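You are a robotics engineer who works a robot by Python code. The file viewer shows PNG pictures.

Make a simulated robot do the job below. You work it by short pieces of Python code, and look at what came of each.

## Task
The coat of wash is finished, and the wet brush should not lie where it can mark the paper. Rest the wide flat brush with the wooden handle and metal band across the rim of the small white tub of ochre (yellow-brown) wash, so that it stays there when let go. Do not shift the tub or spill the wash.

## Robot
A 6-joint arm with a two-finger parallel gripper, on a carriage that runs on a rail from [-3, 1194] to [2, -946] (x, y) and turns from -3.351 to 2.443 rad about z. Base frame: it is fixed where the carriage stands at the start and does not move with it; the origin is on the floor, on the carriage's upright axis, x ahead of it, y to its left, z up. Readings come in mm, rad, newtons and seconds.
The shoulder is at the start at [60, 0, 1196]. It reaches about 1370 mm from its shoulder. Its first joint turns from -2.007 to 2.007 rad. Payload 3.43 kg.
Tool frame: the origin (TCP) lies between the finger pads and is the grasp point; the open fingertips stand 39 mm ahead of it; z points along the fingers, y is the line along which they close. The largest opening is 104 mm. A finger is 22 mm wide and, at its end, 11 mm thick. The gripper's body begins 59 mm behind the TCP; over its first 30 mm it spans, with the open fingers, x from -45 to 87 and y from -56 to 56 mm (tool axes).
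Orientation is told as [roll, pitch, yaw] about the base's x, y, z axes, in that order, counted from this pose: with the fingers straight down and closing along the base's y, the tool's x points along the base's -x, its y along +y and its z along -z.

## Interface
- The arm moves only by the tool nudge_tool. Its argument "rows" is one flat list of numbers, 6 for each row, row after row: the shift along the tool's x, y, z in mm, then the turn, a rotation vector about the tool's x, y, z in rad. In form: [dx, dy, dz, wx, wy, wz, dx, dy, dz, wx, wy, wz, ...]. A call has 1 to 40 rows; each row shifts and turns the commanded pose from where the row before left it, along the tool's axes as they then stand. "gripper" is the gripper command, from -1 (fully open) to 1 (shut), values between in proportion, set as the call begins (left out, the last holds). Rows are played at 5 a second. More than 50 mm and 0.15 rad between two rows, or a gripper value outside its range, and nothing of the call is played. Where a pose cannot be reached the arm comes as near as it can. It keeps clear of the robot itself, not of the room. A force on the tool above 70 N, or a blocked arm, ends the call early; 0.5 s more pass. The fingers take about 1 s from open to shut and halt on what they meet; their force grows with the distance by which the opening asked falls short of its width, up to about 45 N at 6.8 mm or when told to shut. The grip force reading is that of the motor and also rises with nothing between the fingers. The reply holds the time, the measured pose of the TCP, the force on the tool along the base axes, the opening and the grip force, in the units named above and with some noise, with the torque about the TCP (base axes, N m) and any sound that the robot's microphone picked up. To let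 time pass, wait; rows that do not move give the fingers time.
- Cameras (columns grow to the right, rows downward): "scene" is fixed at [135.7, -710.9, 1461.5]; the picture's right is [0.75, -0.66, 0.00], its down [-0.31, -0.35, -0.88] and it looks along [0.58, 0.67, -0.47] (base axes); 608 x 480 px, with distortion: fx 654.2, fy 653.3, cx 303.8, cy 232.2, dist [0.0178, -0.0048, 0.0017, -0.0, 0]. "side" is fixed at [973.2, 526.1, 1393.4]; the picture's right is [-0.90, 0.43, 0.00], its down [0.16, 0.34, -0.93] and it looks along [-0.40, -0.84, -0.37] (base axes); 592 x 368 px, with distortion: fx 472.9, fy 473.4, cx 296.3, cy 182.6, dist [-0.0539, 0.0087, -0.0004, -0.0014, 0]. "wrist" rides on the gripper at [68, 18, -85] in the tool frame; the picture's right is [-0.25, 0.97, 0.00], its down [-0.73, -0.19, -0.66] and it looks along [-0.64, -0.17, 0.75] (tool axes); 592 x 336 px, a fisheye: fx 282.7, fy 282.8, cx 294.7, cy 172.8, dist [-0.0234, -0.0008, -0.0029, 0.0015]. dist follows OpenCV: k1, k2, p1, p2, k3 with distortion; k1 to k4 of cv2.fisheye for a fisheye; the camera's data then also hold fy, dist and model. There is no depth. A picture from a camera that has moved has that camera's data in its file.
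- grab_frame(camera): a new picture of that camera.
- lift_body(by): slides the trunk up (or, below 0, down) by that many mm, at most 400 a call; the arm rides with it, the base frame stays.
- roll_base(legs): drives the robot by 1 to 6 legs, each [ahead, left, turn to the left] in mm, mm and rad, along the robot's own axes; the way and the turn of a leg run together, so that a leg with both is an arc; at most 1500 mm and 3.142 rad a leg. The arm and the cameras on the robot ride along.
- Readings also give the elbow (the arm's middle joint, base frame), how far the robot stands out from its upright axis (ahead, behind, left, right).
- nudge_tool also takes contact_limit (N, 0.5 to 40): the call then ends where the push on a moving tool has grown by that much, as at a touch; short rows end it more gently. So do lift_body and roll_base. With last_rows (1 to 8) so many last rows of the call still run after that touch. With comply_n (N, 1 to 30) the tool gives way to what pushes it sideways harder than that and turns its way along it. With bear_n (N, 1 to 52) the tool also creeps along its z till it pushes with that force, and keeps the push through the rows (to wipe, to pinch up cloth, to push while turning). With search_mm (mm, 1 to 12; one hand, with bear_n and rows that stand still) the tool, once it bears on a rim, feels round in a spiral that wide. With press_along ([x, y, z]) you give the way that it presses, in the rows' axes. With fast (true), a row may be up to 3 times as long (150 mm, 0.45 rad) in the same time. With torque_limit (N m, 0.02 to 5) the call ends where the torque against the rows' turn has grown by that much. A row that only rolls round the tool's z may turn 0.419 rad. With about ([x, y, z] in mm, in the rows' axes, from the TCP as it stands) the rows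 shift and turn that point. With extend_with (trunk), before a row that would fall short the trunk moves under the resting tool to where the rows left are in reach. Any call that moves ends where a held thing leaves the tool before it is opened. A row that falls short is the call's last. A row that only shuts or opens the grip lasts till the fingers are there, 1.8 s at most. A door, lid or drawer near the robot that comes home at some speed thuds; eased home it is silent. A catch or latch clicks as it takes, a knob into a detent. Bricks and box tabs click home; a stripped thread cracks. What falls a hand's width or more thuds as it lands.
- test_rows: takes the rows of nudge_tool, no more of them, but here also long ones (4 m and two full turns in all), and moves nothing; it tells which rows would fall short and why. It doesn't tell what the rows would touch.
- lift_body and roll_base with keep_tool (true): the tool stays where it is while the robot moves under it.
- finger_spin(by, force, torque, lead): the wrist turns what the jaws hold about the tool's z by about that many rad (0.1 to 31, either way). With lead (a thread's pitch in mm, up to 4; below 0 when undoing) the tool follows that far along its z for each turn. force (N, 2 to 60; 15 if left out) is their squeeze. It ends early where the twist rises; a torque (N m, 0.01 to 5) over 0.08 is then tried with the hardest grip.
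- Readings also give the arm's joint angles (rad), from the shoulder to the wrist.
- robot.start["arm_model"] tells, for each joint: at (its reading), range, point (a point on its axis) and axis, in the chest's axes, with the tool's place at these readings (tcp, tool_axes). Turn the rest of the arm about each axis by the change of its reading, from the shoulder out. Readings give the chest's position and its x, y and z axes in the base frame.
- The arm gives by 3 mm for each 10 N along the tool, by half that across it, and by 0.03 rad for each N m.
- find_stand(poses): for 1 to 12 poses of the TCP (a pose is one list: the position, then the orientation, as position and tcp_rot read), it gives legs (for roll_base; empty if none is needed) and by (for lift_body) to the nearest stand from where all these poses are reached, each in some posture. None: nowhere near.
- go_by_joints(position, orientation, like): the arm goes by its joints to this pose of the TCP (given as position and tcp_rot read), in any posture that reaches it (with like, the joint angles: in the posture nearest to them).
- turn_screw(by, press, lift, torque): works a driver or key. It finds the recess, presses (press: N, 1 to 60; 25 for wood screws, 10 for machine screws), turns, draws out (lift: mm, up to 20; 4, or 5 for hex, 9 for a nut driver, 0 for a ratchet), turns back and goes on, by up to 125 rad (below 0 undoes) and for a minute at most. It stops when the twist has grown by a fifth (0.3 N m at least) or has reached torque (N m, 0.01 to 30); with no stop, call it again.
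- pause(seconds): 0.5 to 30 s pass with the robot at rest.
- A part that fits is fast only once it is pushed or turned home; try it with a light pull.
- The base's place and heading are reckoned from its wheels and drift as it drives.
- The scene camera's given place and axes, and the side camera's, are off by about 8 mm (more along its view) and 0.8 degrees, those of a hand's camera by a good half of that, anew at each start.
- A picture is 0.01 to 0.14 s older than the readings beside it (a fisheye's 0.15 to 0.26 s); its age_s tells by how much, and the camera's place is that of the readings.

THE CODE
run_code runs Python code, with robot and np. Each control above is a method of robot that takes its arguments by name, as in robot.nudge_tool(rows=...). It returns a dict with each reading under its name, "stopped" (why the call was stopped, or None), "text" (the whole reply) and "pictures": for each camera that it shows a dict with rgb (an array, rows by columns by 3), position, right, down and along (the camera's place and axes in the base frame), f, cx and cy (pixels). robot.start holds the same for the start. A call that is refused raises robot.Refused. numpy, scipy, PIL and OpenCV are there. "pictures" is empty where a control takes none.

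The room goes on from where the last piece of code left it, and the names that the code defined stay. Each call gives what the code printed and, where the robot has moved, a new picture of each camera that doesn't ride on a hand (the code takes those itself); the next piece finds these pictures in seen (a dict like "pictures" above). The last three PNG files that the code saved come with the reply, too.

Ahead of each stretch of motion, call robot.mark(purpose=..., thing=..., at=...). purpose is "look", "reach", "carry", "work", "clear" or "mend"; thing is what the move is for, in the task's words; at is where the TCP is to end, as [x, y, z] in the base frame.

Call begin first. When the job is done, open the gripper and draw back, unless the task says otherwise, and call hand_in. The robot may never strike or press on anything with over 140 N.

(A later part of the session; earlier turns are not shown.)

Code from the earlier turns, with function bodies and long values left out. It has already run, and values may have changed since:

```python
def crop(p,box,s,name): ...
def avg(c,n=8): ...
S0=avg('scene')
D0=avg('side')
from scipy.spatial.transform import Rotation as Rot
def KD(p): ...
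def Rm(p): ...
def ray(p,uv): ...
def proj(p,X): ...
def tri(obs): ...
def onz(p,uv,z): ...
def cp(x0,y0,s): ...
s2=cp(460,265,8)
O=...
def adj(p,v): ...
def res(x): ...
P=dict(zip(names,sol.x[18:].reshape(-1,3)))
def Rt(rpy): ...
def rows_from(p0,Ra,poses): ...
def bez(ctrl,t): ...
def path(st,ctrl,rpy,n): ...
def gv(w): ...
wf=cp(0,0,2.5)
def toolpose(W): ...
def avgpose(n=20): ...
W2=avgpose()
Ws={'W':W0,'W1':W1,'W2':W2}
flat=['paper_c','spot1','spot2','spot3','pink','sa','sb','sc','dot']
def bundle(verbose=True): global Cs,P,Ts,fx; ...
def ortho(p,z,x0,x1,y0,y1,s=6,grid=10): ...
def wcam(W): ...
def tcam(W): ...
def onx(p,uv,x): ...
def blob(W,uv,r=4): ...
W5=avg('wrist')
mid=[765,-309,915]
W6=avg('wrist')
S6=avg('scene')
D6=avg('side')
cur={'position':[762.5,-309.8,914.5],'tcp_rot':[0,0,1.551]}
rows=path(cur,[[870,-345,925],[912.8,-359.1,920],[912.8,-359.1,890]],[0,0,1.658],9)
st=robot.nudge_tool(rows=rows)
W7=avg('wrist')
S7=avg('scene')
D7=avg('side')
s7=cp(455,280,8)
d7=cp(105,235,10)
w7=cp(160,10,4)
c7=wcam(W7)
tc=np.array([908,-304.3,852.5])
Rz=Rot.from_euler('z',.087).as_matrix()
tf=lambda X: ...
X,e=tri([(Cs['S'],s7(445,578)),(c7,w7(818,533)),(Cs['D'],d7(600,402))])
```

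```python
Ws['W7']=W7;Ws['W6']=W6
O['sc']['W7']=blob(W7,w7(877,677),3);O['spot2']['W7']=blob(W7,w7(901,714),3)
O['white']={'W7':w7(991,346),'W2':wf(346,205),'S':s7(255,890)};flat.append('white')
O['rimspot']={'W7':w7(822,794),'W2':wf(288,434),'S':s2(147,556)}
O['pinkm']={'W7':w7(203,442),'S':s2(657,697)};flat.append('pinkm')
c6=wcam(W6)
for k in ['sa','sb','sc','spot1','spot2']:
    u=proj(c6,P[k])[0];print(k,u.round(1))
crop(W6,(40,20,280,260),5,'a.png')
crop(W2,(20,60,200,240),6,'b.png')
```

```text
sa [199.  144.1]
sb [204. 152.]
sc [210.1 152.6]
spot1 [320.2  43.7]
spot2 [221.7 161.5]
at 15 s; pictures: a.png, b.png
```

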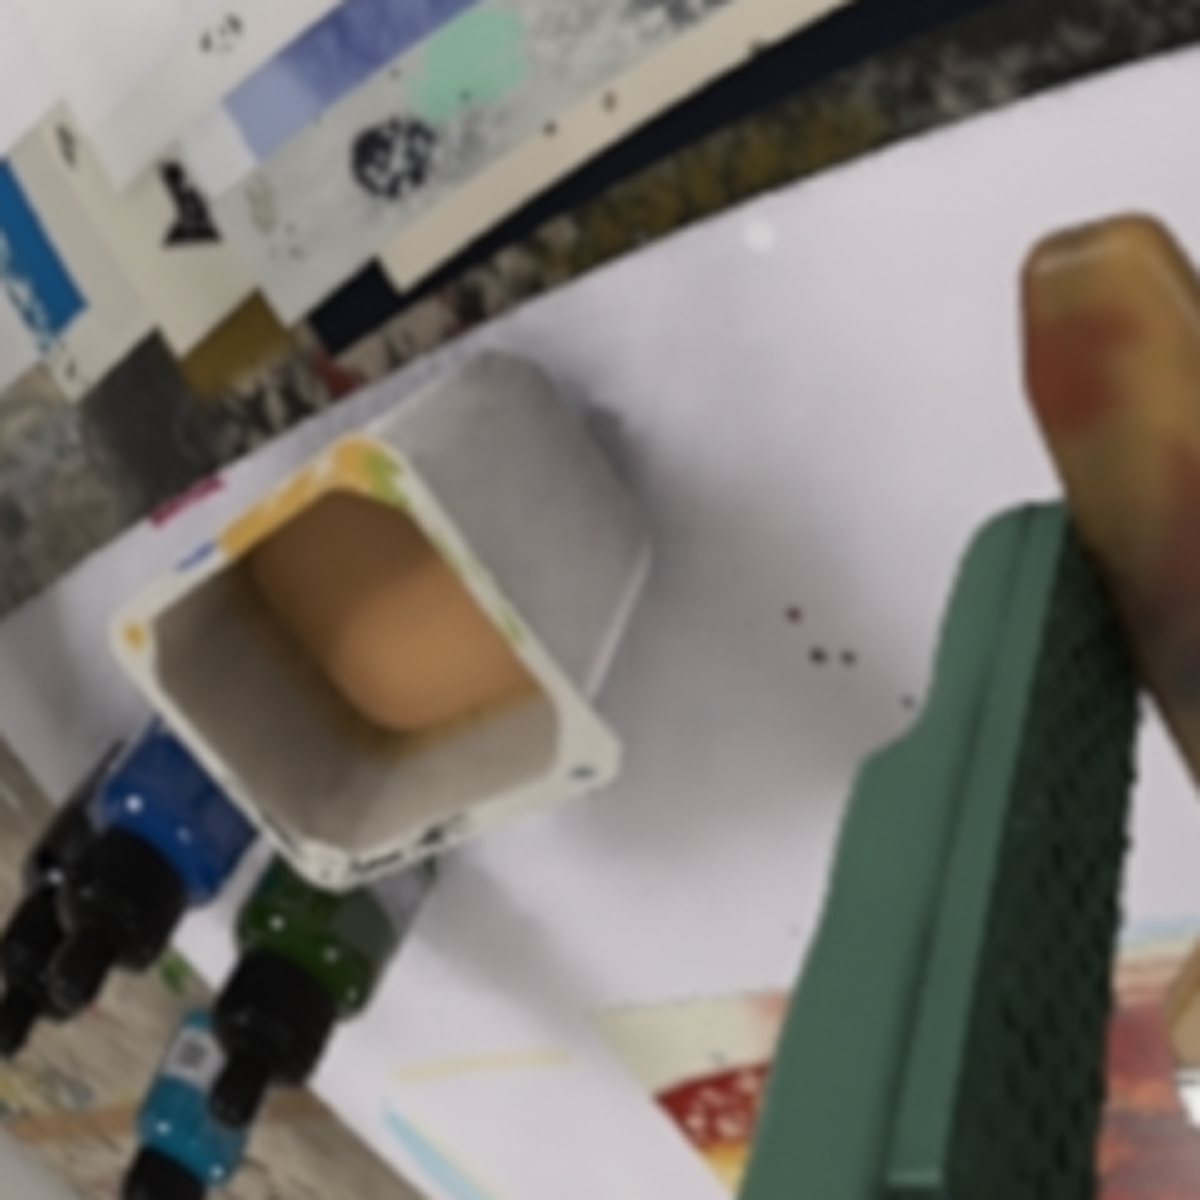

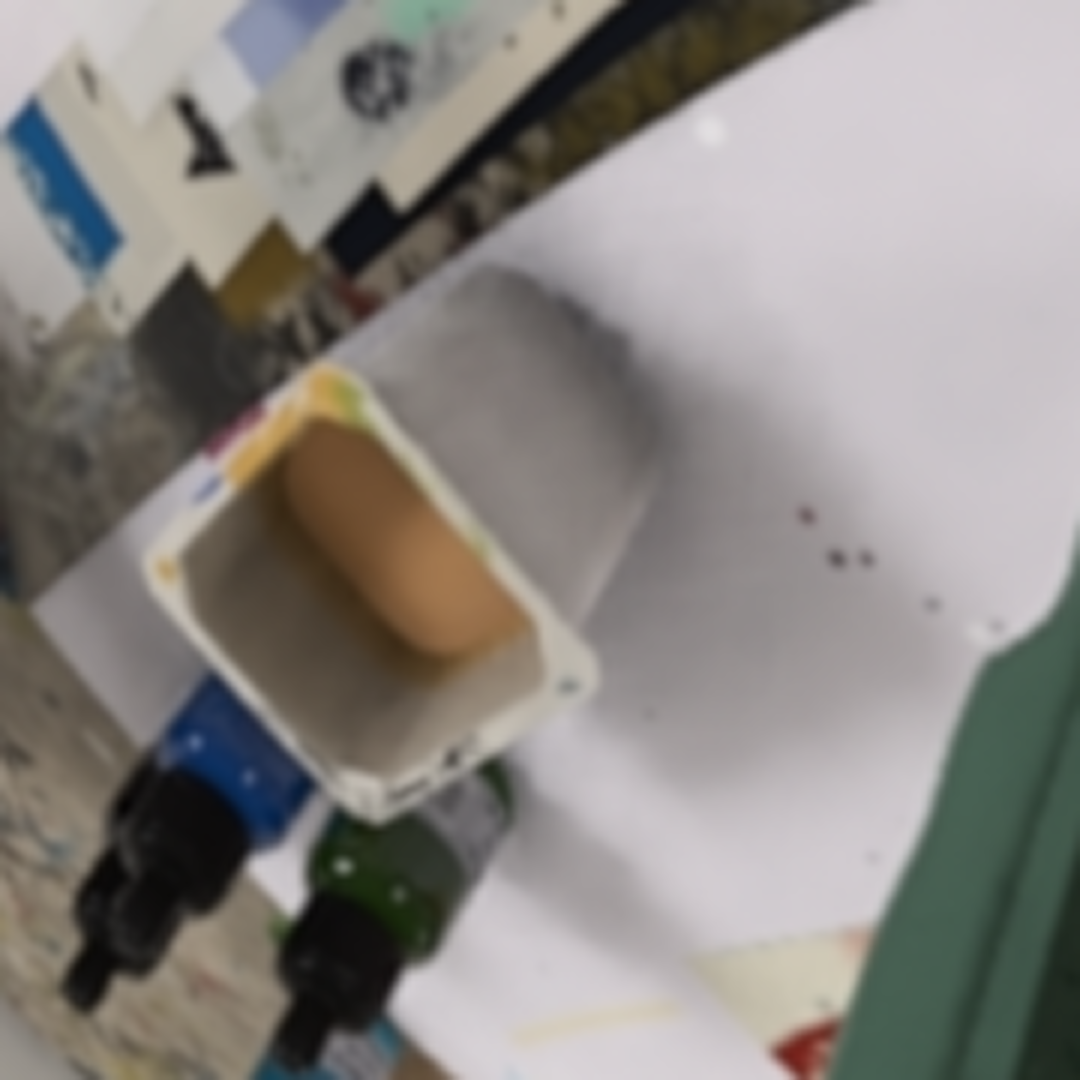

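```python
w6=cp(40,20,5);w2b=cp(20,60,6)
for k,a,b in [('sa',(793,613),(806,516)),('sb',(818,655),(836,558)),('sc',(848,657),(867,559)),('spot2',(908,702),(932,604))]:
    O[k]['W6']=blob(W6,w6(*a),2);O[k]['W2']=blob(W2,w2b(*b),2)
O['spot1']['W6']=blob(W6,(320,42.5))
O['white'].update(W6=w6(759,236),W2=w2b(710,131))
O['rimspot'].update(W6=w6(582,772),W2=w2b(569,685))
O['pinkm'].update(W6=w6(187,501))
O['rimorange']={'W6':w6(134,635),'W2':w2b(167,569),'S':s2(597,534)}
O['rimblue']={'W6':w6(198,557),'W2':w2b(207,490),'S':s2(553,604)}
O['rimwhite']={'W6':w6(322,464),'W7':w7(757,500)}
O['rimgreen']={'W6':w6(382,476),'W7':w7(818,530),'W2':w2b(348,401)}
O['st1']={'W6':w6(550,129),'W7':w7(855,199),'W2':w2b(511,41)}
O['st2']={'W6':w6(399,293),'W7':w7(616,298),'W2':w2b(397,213)}
O['st3']={'W6':w6(86,304),'W7':w7(139,204),'W2':w2b(122,241)}
O['st4']={'W6':w6(220,240),'W7':w7(396,182),'W2':w2b(235,168)}
bundle()
print(Ts['W7'][0])
for uv in [(700,508),(780,487),(700,533),(770,800),(770,816),(430,871),(862,600),(876,740)]:
    print(uv,tf(onz(Cs['W7'],w7(*uv),P['rimspot'][2])))
print(tf(Ts['W7'][0]))
for k,a,b,c in [('fb_far',(330,205),(355,557),(497,978)),('fh_far',(438,258),(328,492),(462,895))]:
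    X,e=tri([(Cs['S'],s7(*a)),(Cs['D'],d7(*b)),(Cs['W7'],w7(*c))]);print(k,tf(X),e)
```

```text
fer_h_near D [-1.1 -0.2]
tubB W [-0.2 -1.1]
F W1 W1 -1 -1 1 [-0.3  1.2]
F W2 W2 -1 1 1 [ 1.6 -0.9]
F W2 W2 1 1 1 [-2.   0.7]
F S W2 1 1 0 [ 0.4 -1.4]
F D W2 -1 -1 0 [ 0.6 -1.5]
F S W1 1 1 0 [ 0.5 -1.3]
F S W1 1 -1 0 [-1.  -1.5]
F S W1 1 1 1 [0.2 1.6]
[[ 0.8445  8.4057 -4.1245 -0.0128 -0.0054 -0.0024]
 [ 4.0388  4.586  -5.3174  0.0014 -0.0034  0.0069]
 [-1.7515  5.1863  2.4194 -0.0016 -0.0075 -0.0052]] dz,zt,hw,zT [-10.19 -28.69  10.27 798.61] [[ 0.352  1.727  0.091 -0.    -0.     0.003]
 [ 0.139 -0.112 -0.095 -0.    -0.     0.   ]
 [-0.139 -0.176 -0.05  -0.    -0.    -0.002]
 [-0.488 -0.166  0.018  0.     0.     0.   ]
 [ 0.406  0.804  0.102  0.    -0.     0.001]] 68.38721189119353
paper_c [ 635.4 -337.5  798.7]
hend [ 707.9 -324.9  803.9]
fer_b_near [ 693.8 -199.9  805.7]
fer_b_far [ 737.8 -202.3  806.3]
fer_h_near [ 692.1 -222.5  805.1]
fer_h_far [ 736.6 -226.3  806.1]
br_near [ 695.6 -177.1  803.7]
br_far [ 739.2 -176.8  803.5]
neck [ 713.  -253.5  804.9]
spot1 [ 734.3 -319.4  798.7]
spot2 [ 845.2 -239.   798.5]
spot3 [ 922.7 -237.3  798.5]
tubA [ 867.1 -275.9  851.2]
tubB [ 872.6 -339.3  850.5]
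tubC [ 953.  -331.5  850.3]
tubD [ 946.8 -269.1  850.3]
green [ 988.9 -242.6  882.1]
blue [1003.  -281.6  882.5]
black [1056.2 -272.9  882.6]
sa [ 857.1 -263.5  798.6]
sb [ 857.  -253.8  798.6]
sc [ 851.6 -251.8  798.6]
dot [663.5 -15.6 798.6]
white [ 831.1 -330.3  798.6]
rimspot [ 873.9 -276.8  850.2]
pinkm [ 976.1 -333.2  798.6]
rimorange [ 947.6 -328.3  849.5]
rimblue [ 920.2 -335.   849.9]
rimwhite [ 883.1 -338.9  851. ]
rimgreen [ 874.7 -333.   850.6]
st1 [ 856.1 -360.4  798.6]
st2 [ 897.7 -347.6  799.1]
st3 [ 972.6 -380.6  798.4]
st4 [ 929.3 -374.2  798.9]
[ 915.57448411 -356.89666682  891.72107967]
(700, 508) [-20.2 -32.4  -2.3]
(780, 487) [-31.3 -33.2  -2.3]
(700, 533) [-19.5 -28.3  -2.3]
(770, 800) [-22.6  29.4  -2.3]
(770, 816) [-22.2  33.6  -2.3]
(430, 871) [39.1 33.  -2.3]
(862, 600) [-40.9 -10.9  -2.3]
(876, 740) [-41.5  19.5  -2.3]
[  3.  -53.1  39.2]
fb_far [26.9 36.4 19.8] [array([-0.1, -0.2]), array([-0.1, -0.1]), array([ 0.3, -0.6])]
fh_far [25.9 12.5 19.7] [array([ 0. , -0.2]), array([0.2, 0. ]), array([-0.4, -0.4])]
at 15 s; pictures: none, as the robot has not moved
```

```python
robot.mark(purpose="carry",thing="wide flat brush",at=[913.5,-358.5,877.3])
rows=[1,1.3,3,0,0,0, 0.5,0.7,4,0,0,0, 0,0,3,0,0,0, 0,0,1.6,0,0,0]+[0,0,0.7,0,0,0]*4
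st=robot.nudge_tool(rows=rows,contact_limit=2.0);print(st['text'])
W8=avg('wrist');S8=avg('scene');D8=avg('side');print(toolpose(W8)[0])
crop(W8,(160,10,440,290),4,'a.png')
crop(S8,(455,280,575,400),8,'b.png')
crop(D8,(105,235,195,325),10,'c.png')
```

```text
time_s: 17.3
position: [914.0, -359.8, 877.5]
tcp_rot: [0.001, -0.002, 1.656]
force: [0.5, -0.2, 0.5]
wrist_torque: [-0.02, -0.04, 0.0]
grip_width: 18.2
grip_force: 32.7
joint angles: [0.126, 1.063, 0.0, 1.648, 0.005, 0.433, -1.792]
elbow: [679.1, -333.5, 1493.5]
joints allow a turn about the tool's z of: [4.712, -1.222]
trunk travel left (down, up): [-811.0, 179.0]
robot x, y, heading: [-0.2, -246.3, -0.002]
stands out: [976.0, 291.0, 1673.0, 928.0]
chest position: [0.9, -249.2, 1196.1]
chest axes: [[1.0, -0.0037, 0.0], [0.0037, 1.0, 0.0], [0.0, 0.0, 1.0]]
stopped in row 8: the force on the tool changed by as much as was asked; the commanded pose now lies on the row's line, as far along as the tool got
[ 914.73559539 -360.72221399  878.28787353]
at 17 s; pictures: scene, side, a.png, b.png, c.png
```

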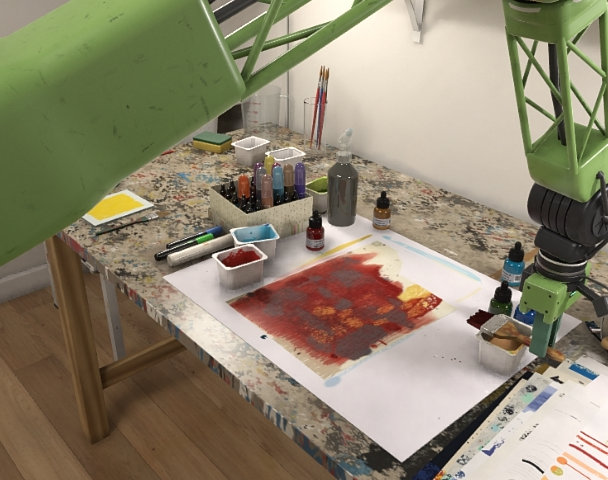

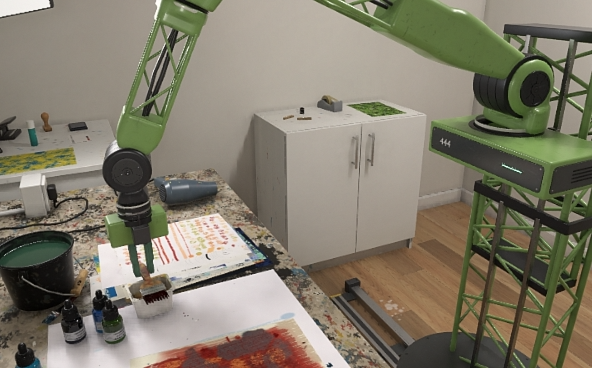

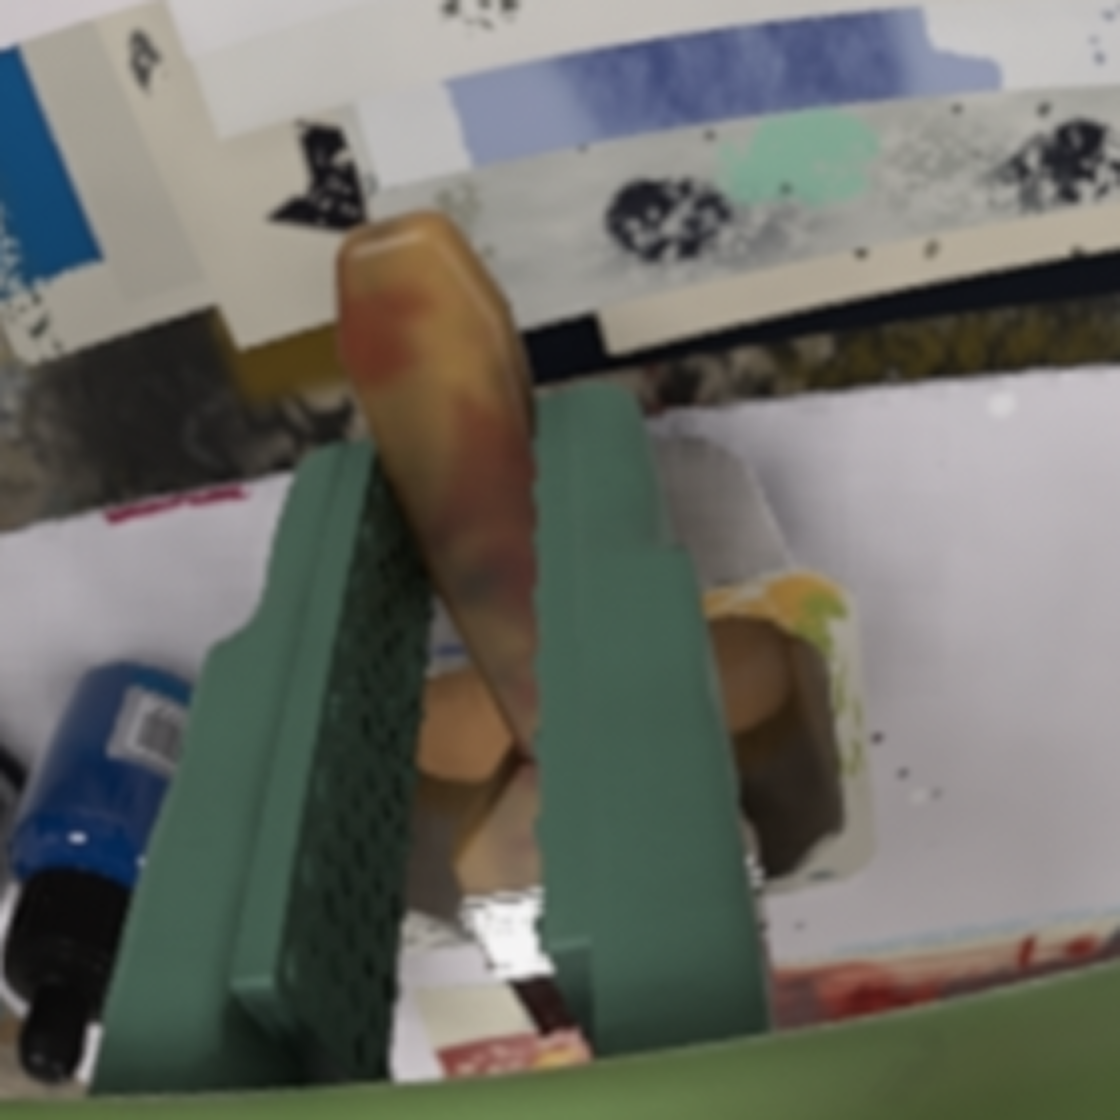

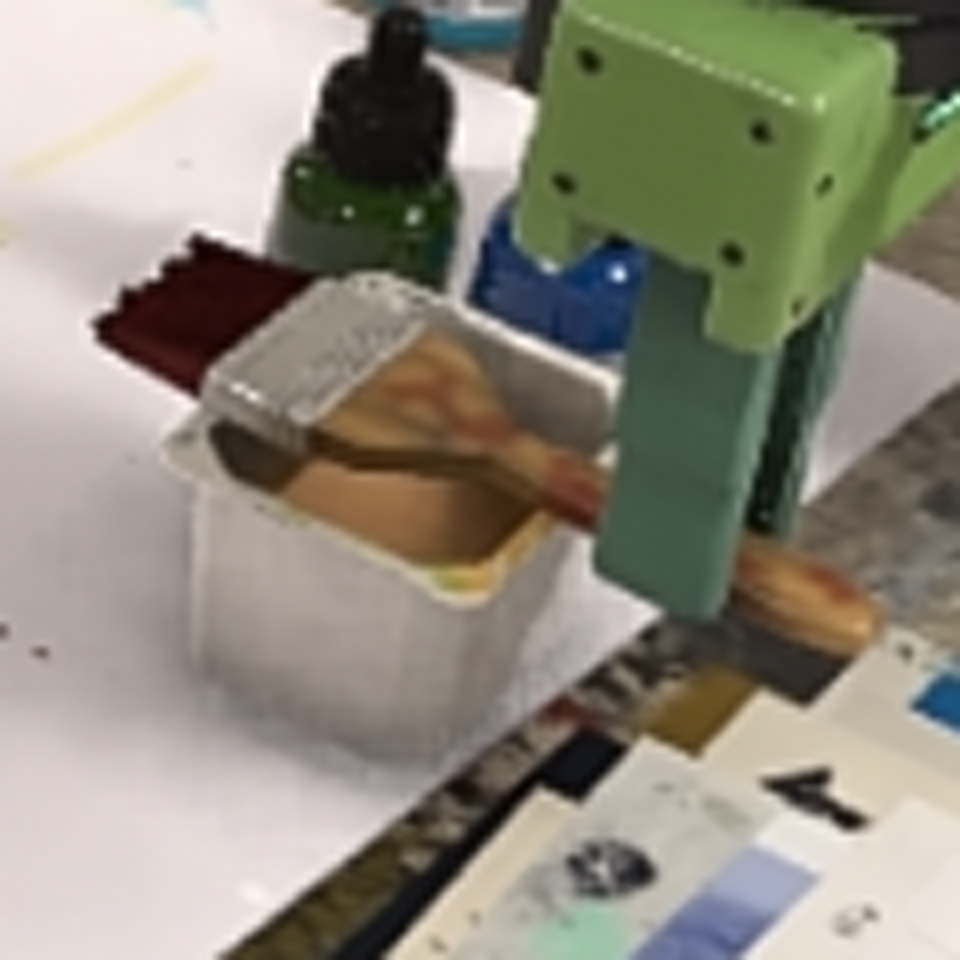

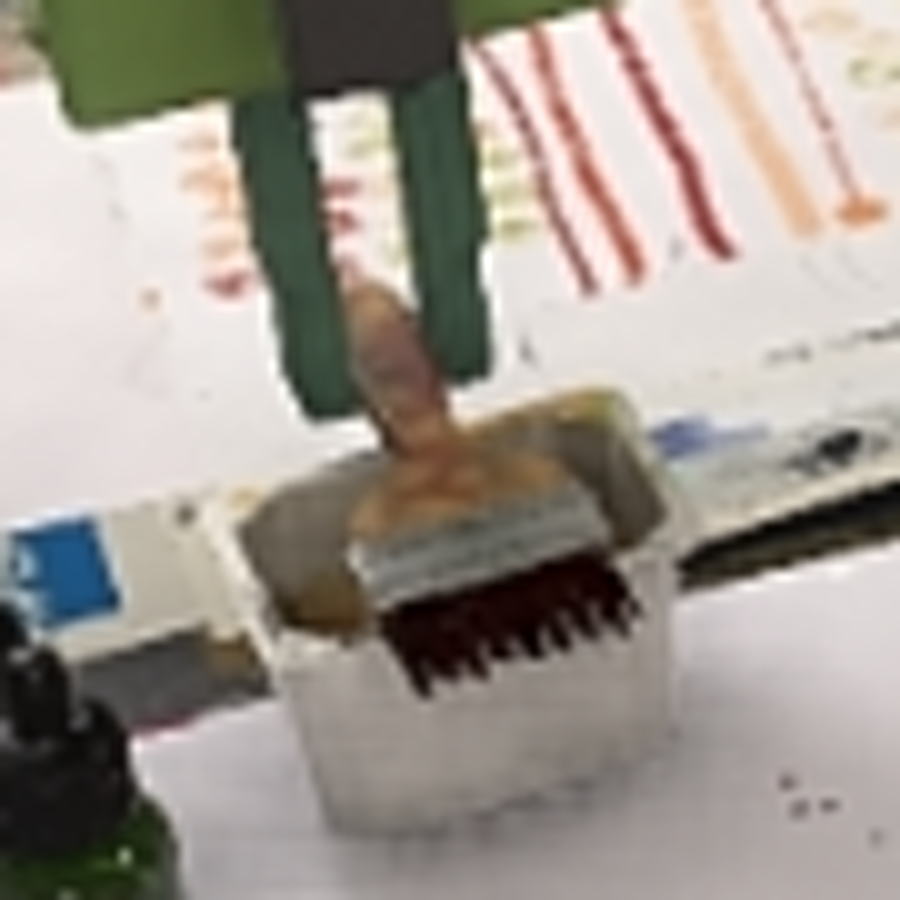

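```python
ok=True
for k,a,b in [('fb_near',(207,371),(612,543)),('fb_far',(322,275),(378,608))]:
    X,e=tri([(Cs['S'],s7(*a)),(Cs['D'],d7(*b))]);print(k,tf(X),X[2]-850.3,e);ok&=tf(X)[1]>31.5
if ok:
    robot.mark(purpose="clear",thing="wide flat brush",at=[914,-360,877.5])
    st=robot.nudge_tool(rows=[0]*6,gripper=gv(36));print(st['text'])
    W9=avg('wrist');S9=avg('scene');D9=avg('side')
    crop(W9,(160,10,440,290),4,'a.png')
    crop(S9,(455,280,575,400),8,'b.png')
    crop(D9,(105,235,195,325),10,'c.png')
```

```text
fb_near [-20.9  33.8   5.4] 7.5649004713171735 [array([-0.3,  0.2]), array([-0.3, -0.2])]
fb_far [23.7 33.9  5.6] 7.7590877838827055 [array([-0.1,  0. ]), array([-0., -0.])]
time_s: 18.1
position: [914.0, -359.8, 877.5]
tcp_rot: [0.001, -0.002, 1.656]
force: [1.3, 0.1, 0.3]
mean force: [0.14, -0.05, 0.27]
wrist_torque: [0.0, 0.01, 0.0]
grip_width: 35.4
grip_force: 0.1
joint angles: [0.126, 1.063, 0.0, 1.648, 0.005, 0.433, -1.792]
elbow: [679.1, -333.5, 1493.5]
joints allow a turn about the tool's z of: [4.712, -1.222]
trunk travel left (down, up): [-811.0, 179.0]
robot x, y, heading: [-0.2, -246.3, -0.002]
stands out: [976.0, 291.0, 1673.0, 928.0]
chest position: [0.9, -249.2, 1196.1]
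chest axes: [[1.0, -0.0037, 0.0], [0.0037, 1.0, 0.0], [0.0, 0.0, 1.0]]
at 18 s; pictures: scene, side, a.png, b.png, c.png
```

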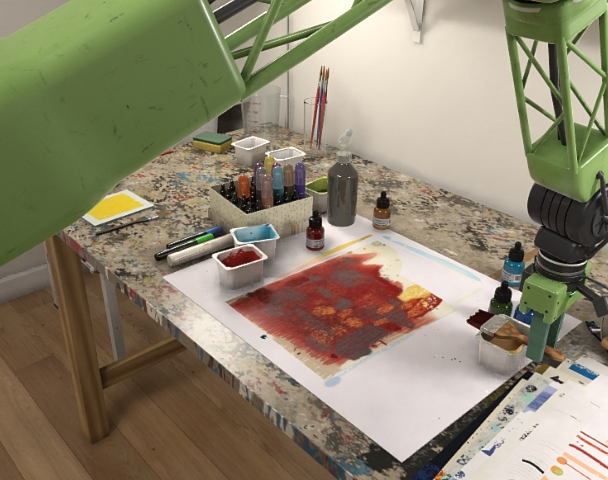

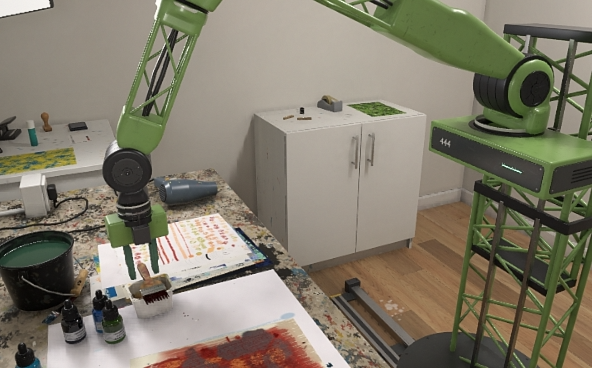

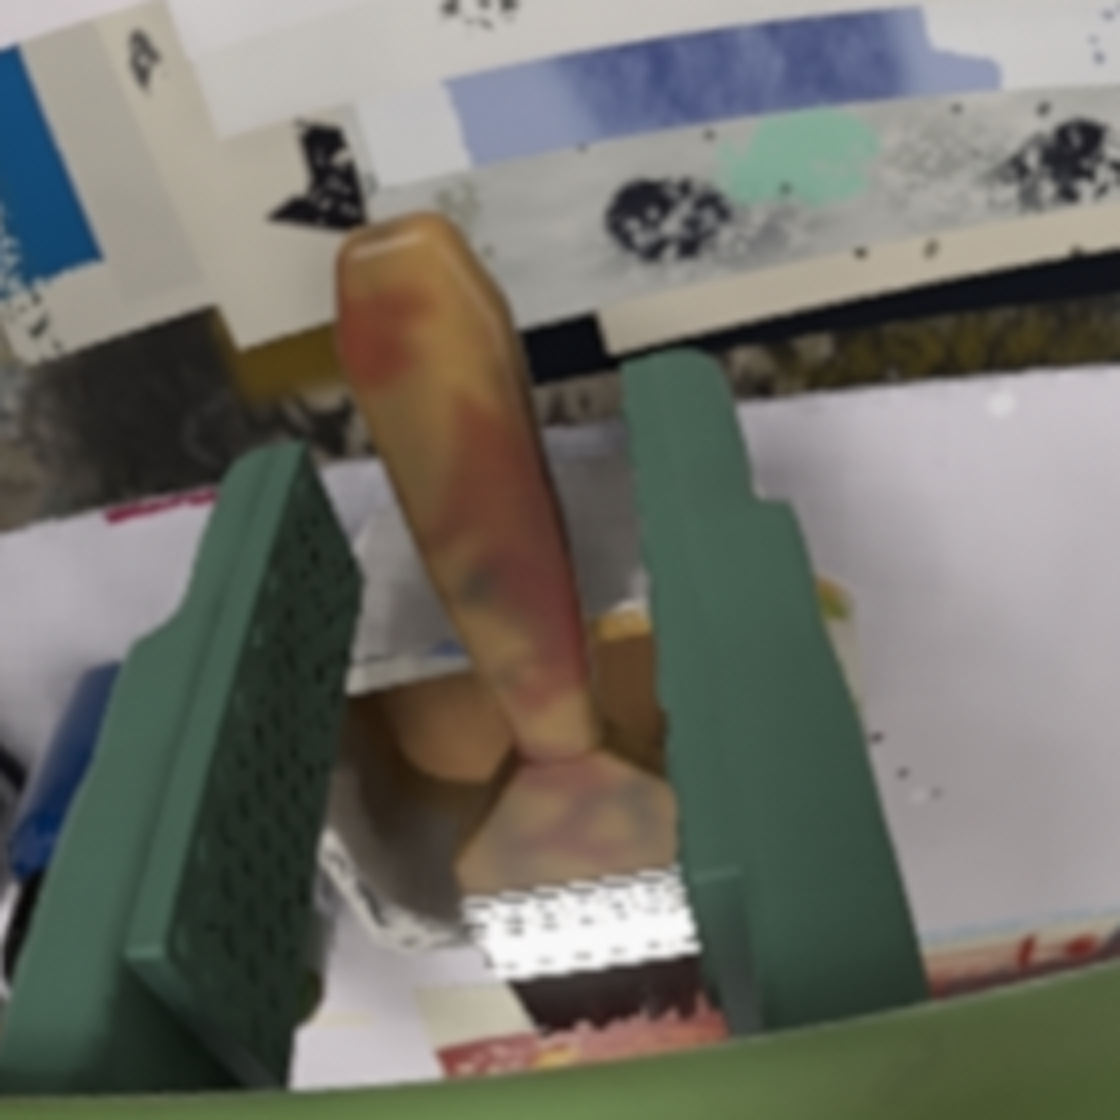

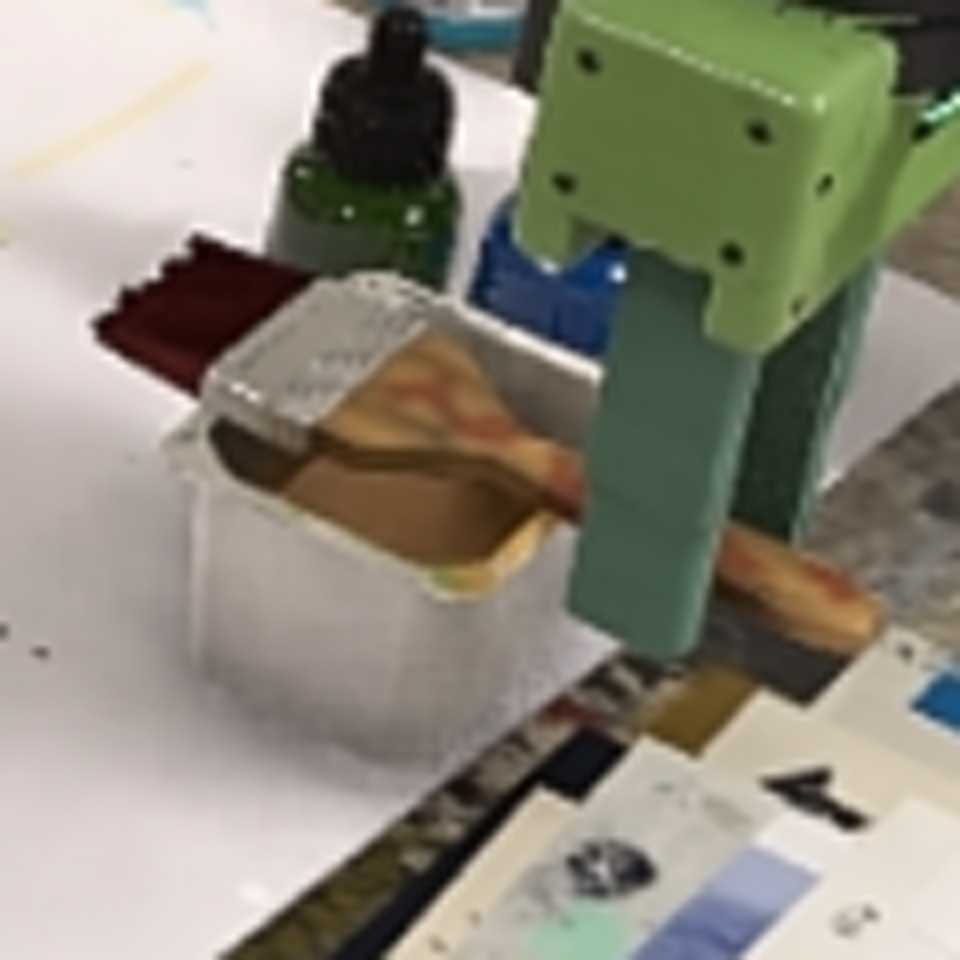

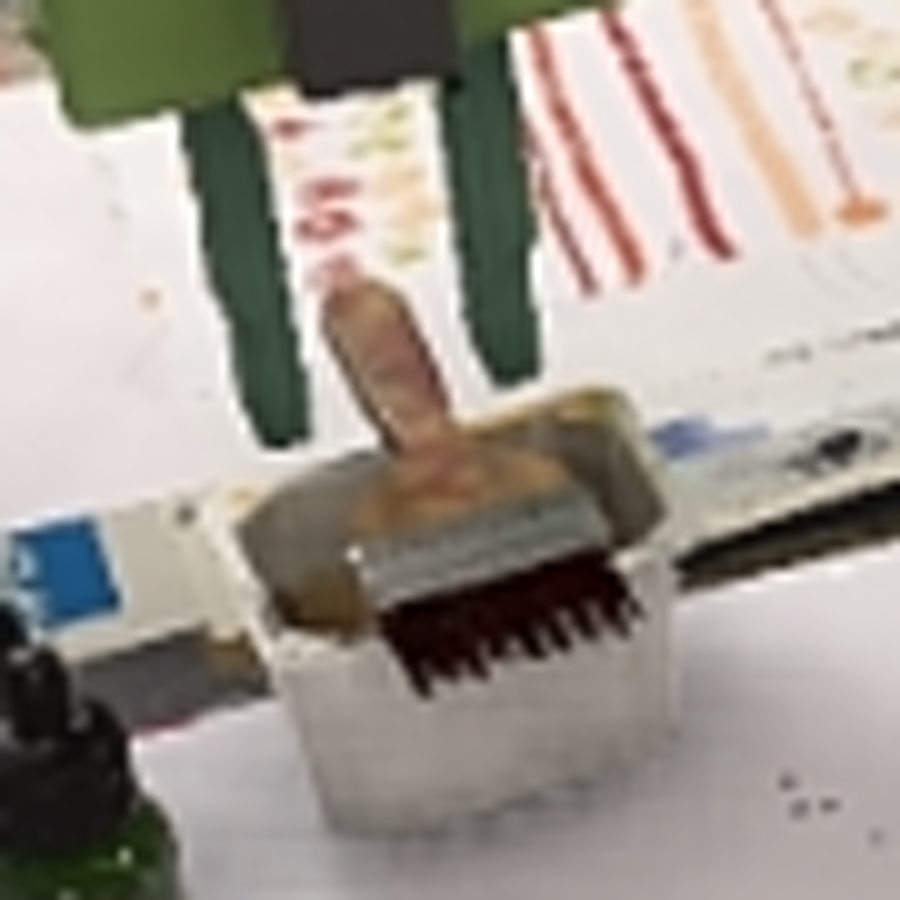

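```python
end=[800,-360,1080]
robot.mark(purpose="clear",thing="wide flat brush",at=end)
rows=path(st,[[914,-360,990],[900,-360,1050],end],[0,0,1.656],9)
print(robot.test_rows(rows=rows)['text'])
st=robot.nudge_tool(rows=rows,gripper=-1);print(st['text'])
Wa=avg('wrist');Sa=avg('scene');Da=avg('side')
crop(Wa,(0,0,592,336),2.5,'a.png')
crop(np.hstack([S0['rgb'][270:390,455:575],Sa['rgb'][270:390,455:575]]),(0,0,240,120),6,'b.png')
crop(np.hstack([D0['rgb'][250:350,55:195],Da['rgb'][250:350,55:195]]),(0,0,280,100),6,'c.png')
```

```text
every row is in reach
time_s: 20.4
position: [798.4, -360.4, 1079.9]
tcp_rot: [-0.001, -0.002, 1.656]
force: [-0.4, -0.1, 1.0]
wrist_torque: [0.0, 0.02, -0.01]
grip_width: 103.4
grip_force: 0.1
joint angles: [0.147, 0.726, 0.0, 1.936, 0.005, 0.482, -1.812]
elbow: [545.4, -323.7, 1682.2]
joints allow a turn about the tool's z of: [4.712, -1.222]
trunk travel left (down, up): [-811.0, 179.0]
robot x, y, heading: [-0.2, -246.3, -0.002]
stands out: [865.0, 291.0, 1673.0, 928.0]
chest position: [0.8, -249.3, 1196.1]
chest axes: [[1.0, -0.0038, 0.0001], [0.0038, 1.0, 0.0001], [-0.0001, -0.0001, 1.0]]
at 20 s; pictures: scene, side, a.png, b.png, c.png
```

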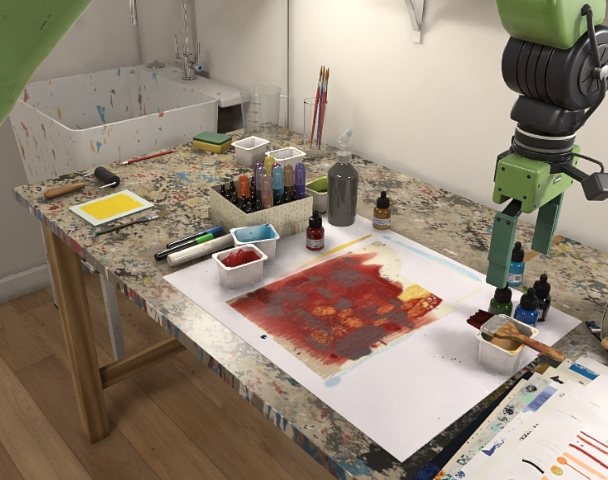

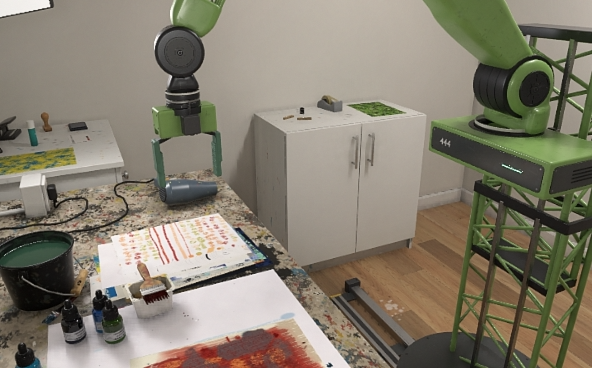

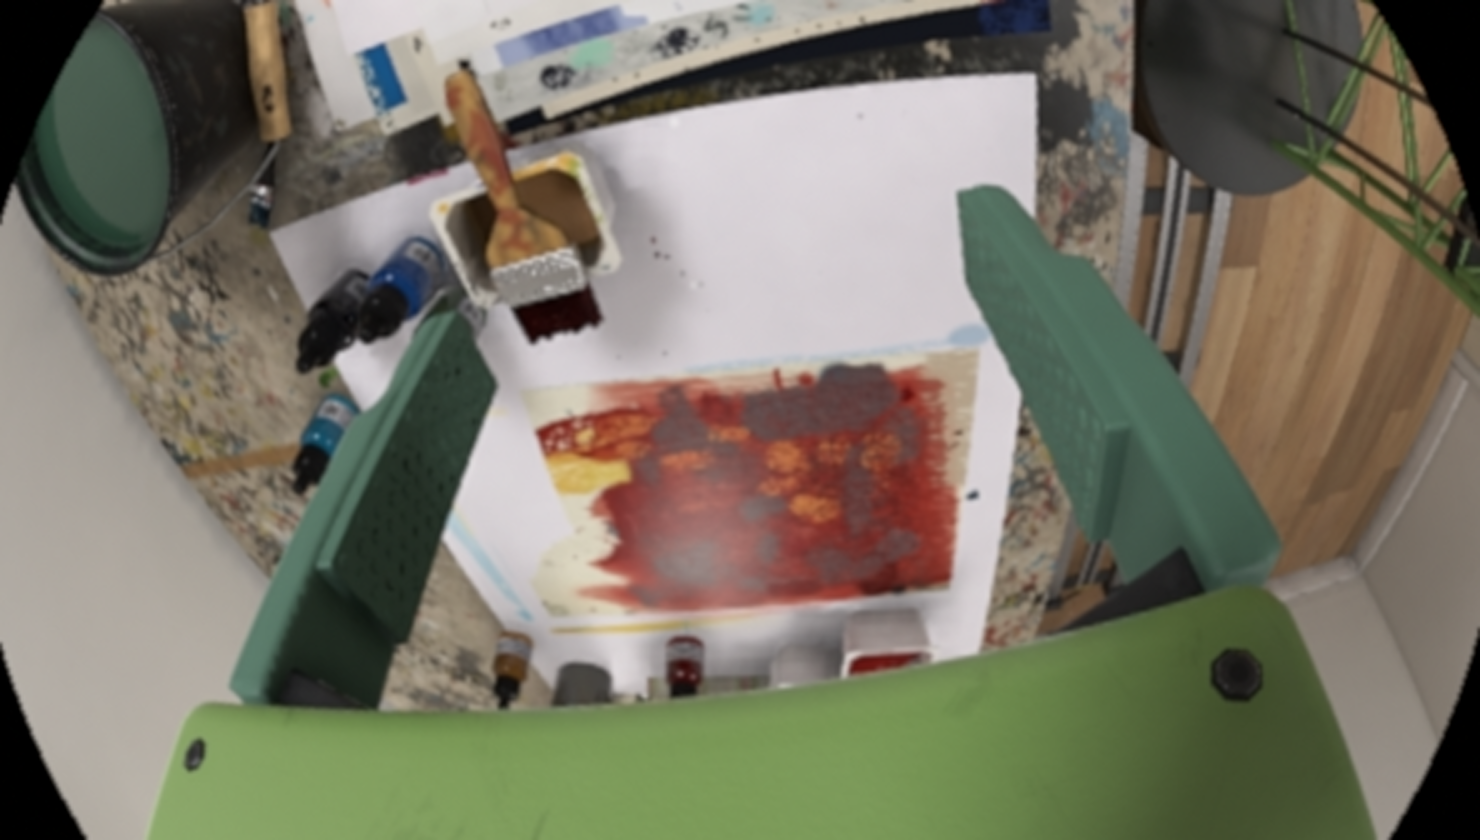

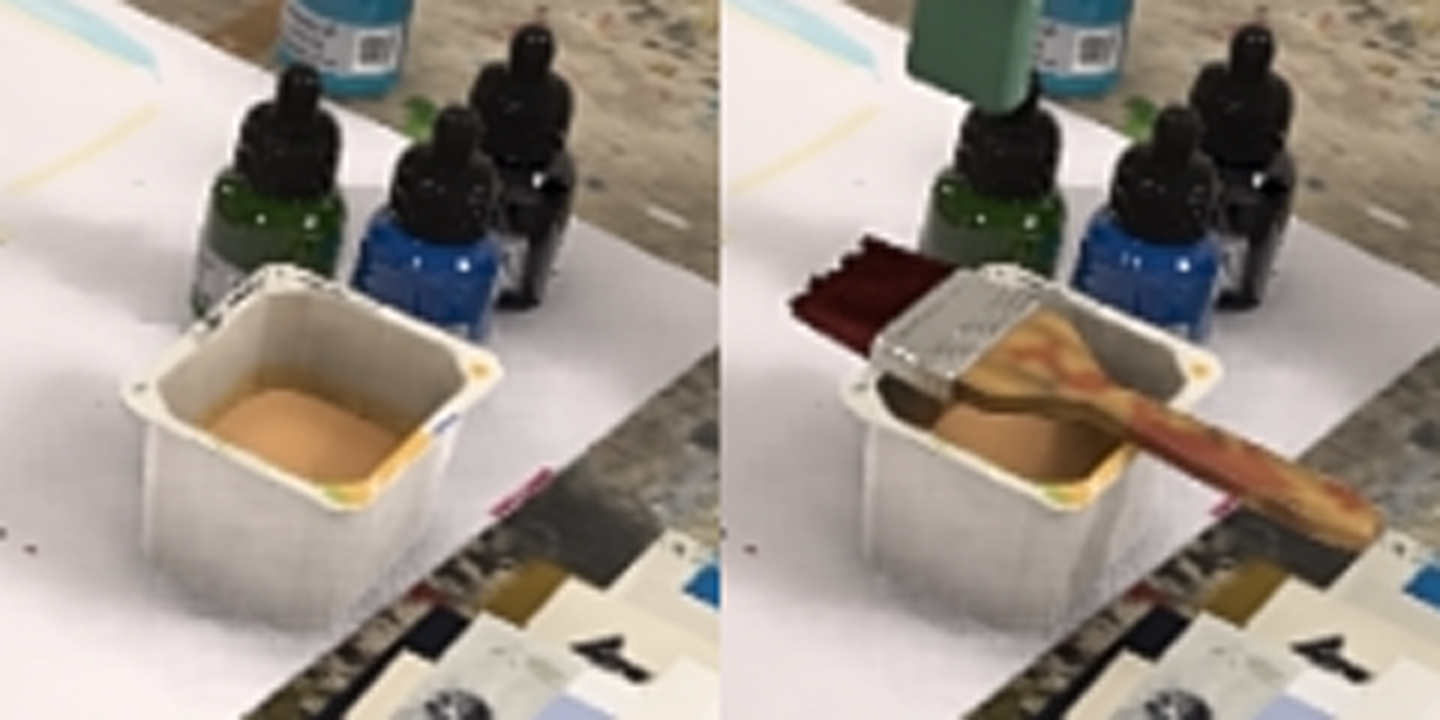

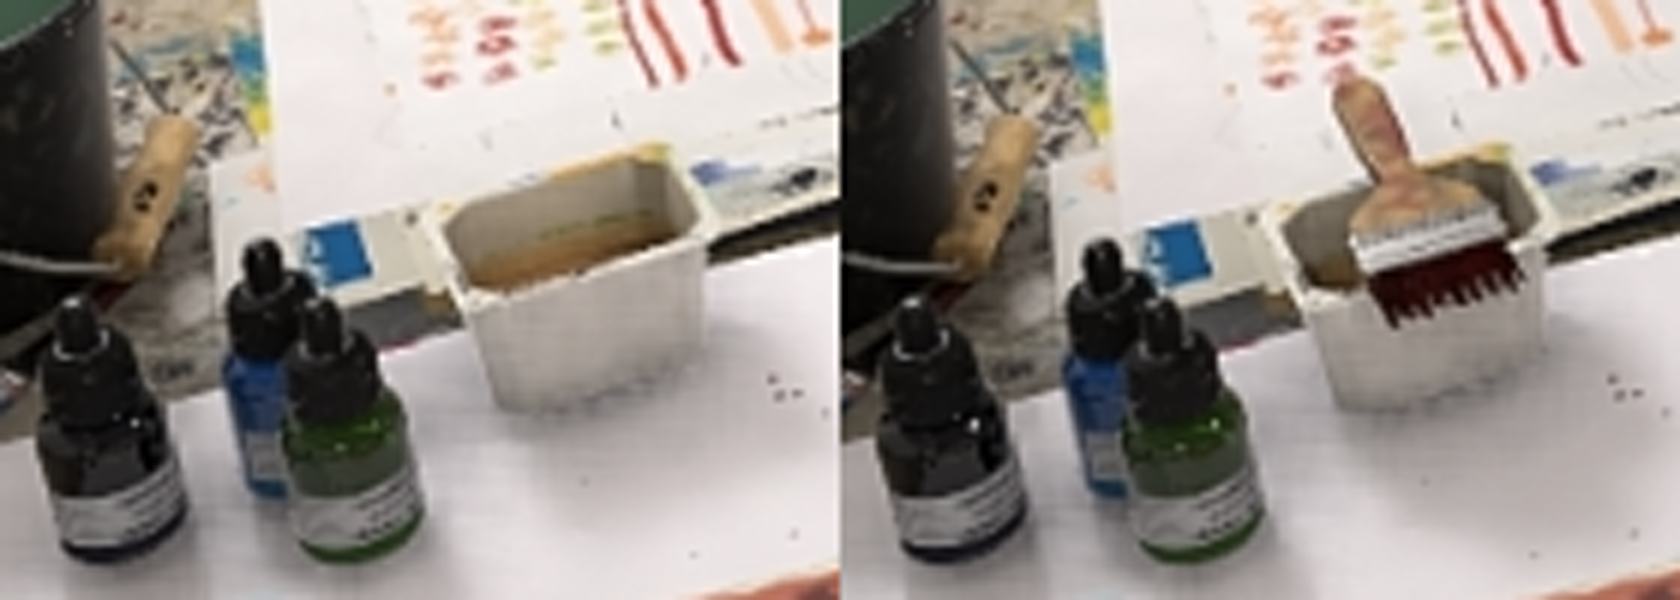

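Request:
hand_in()

```text
Handed in.
```

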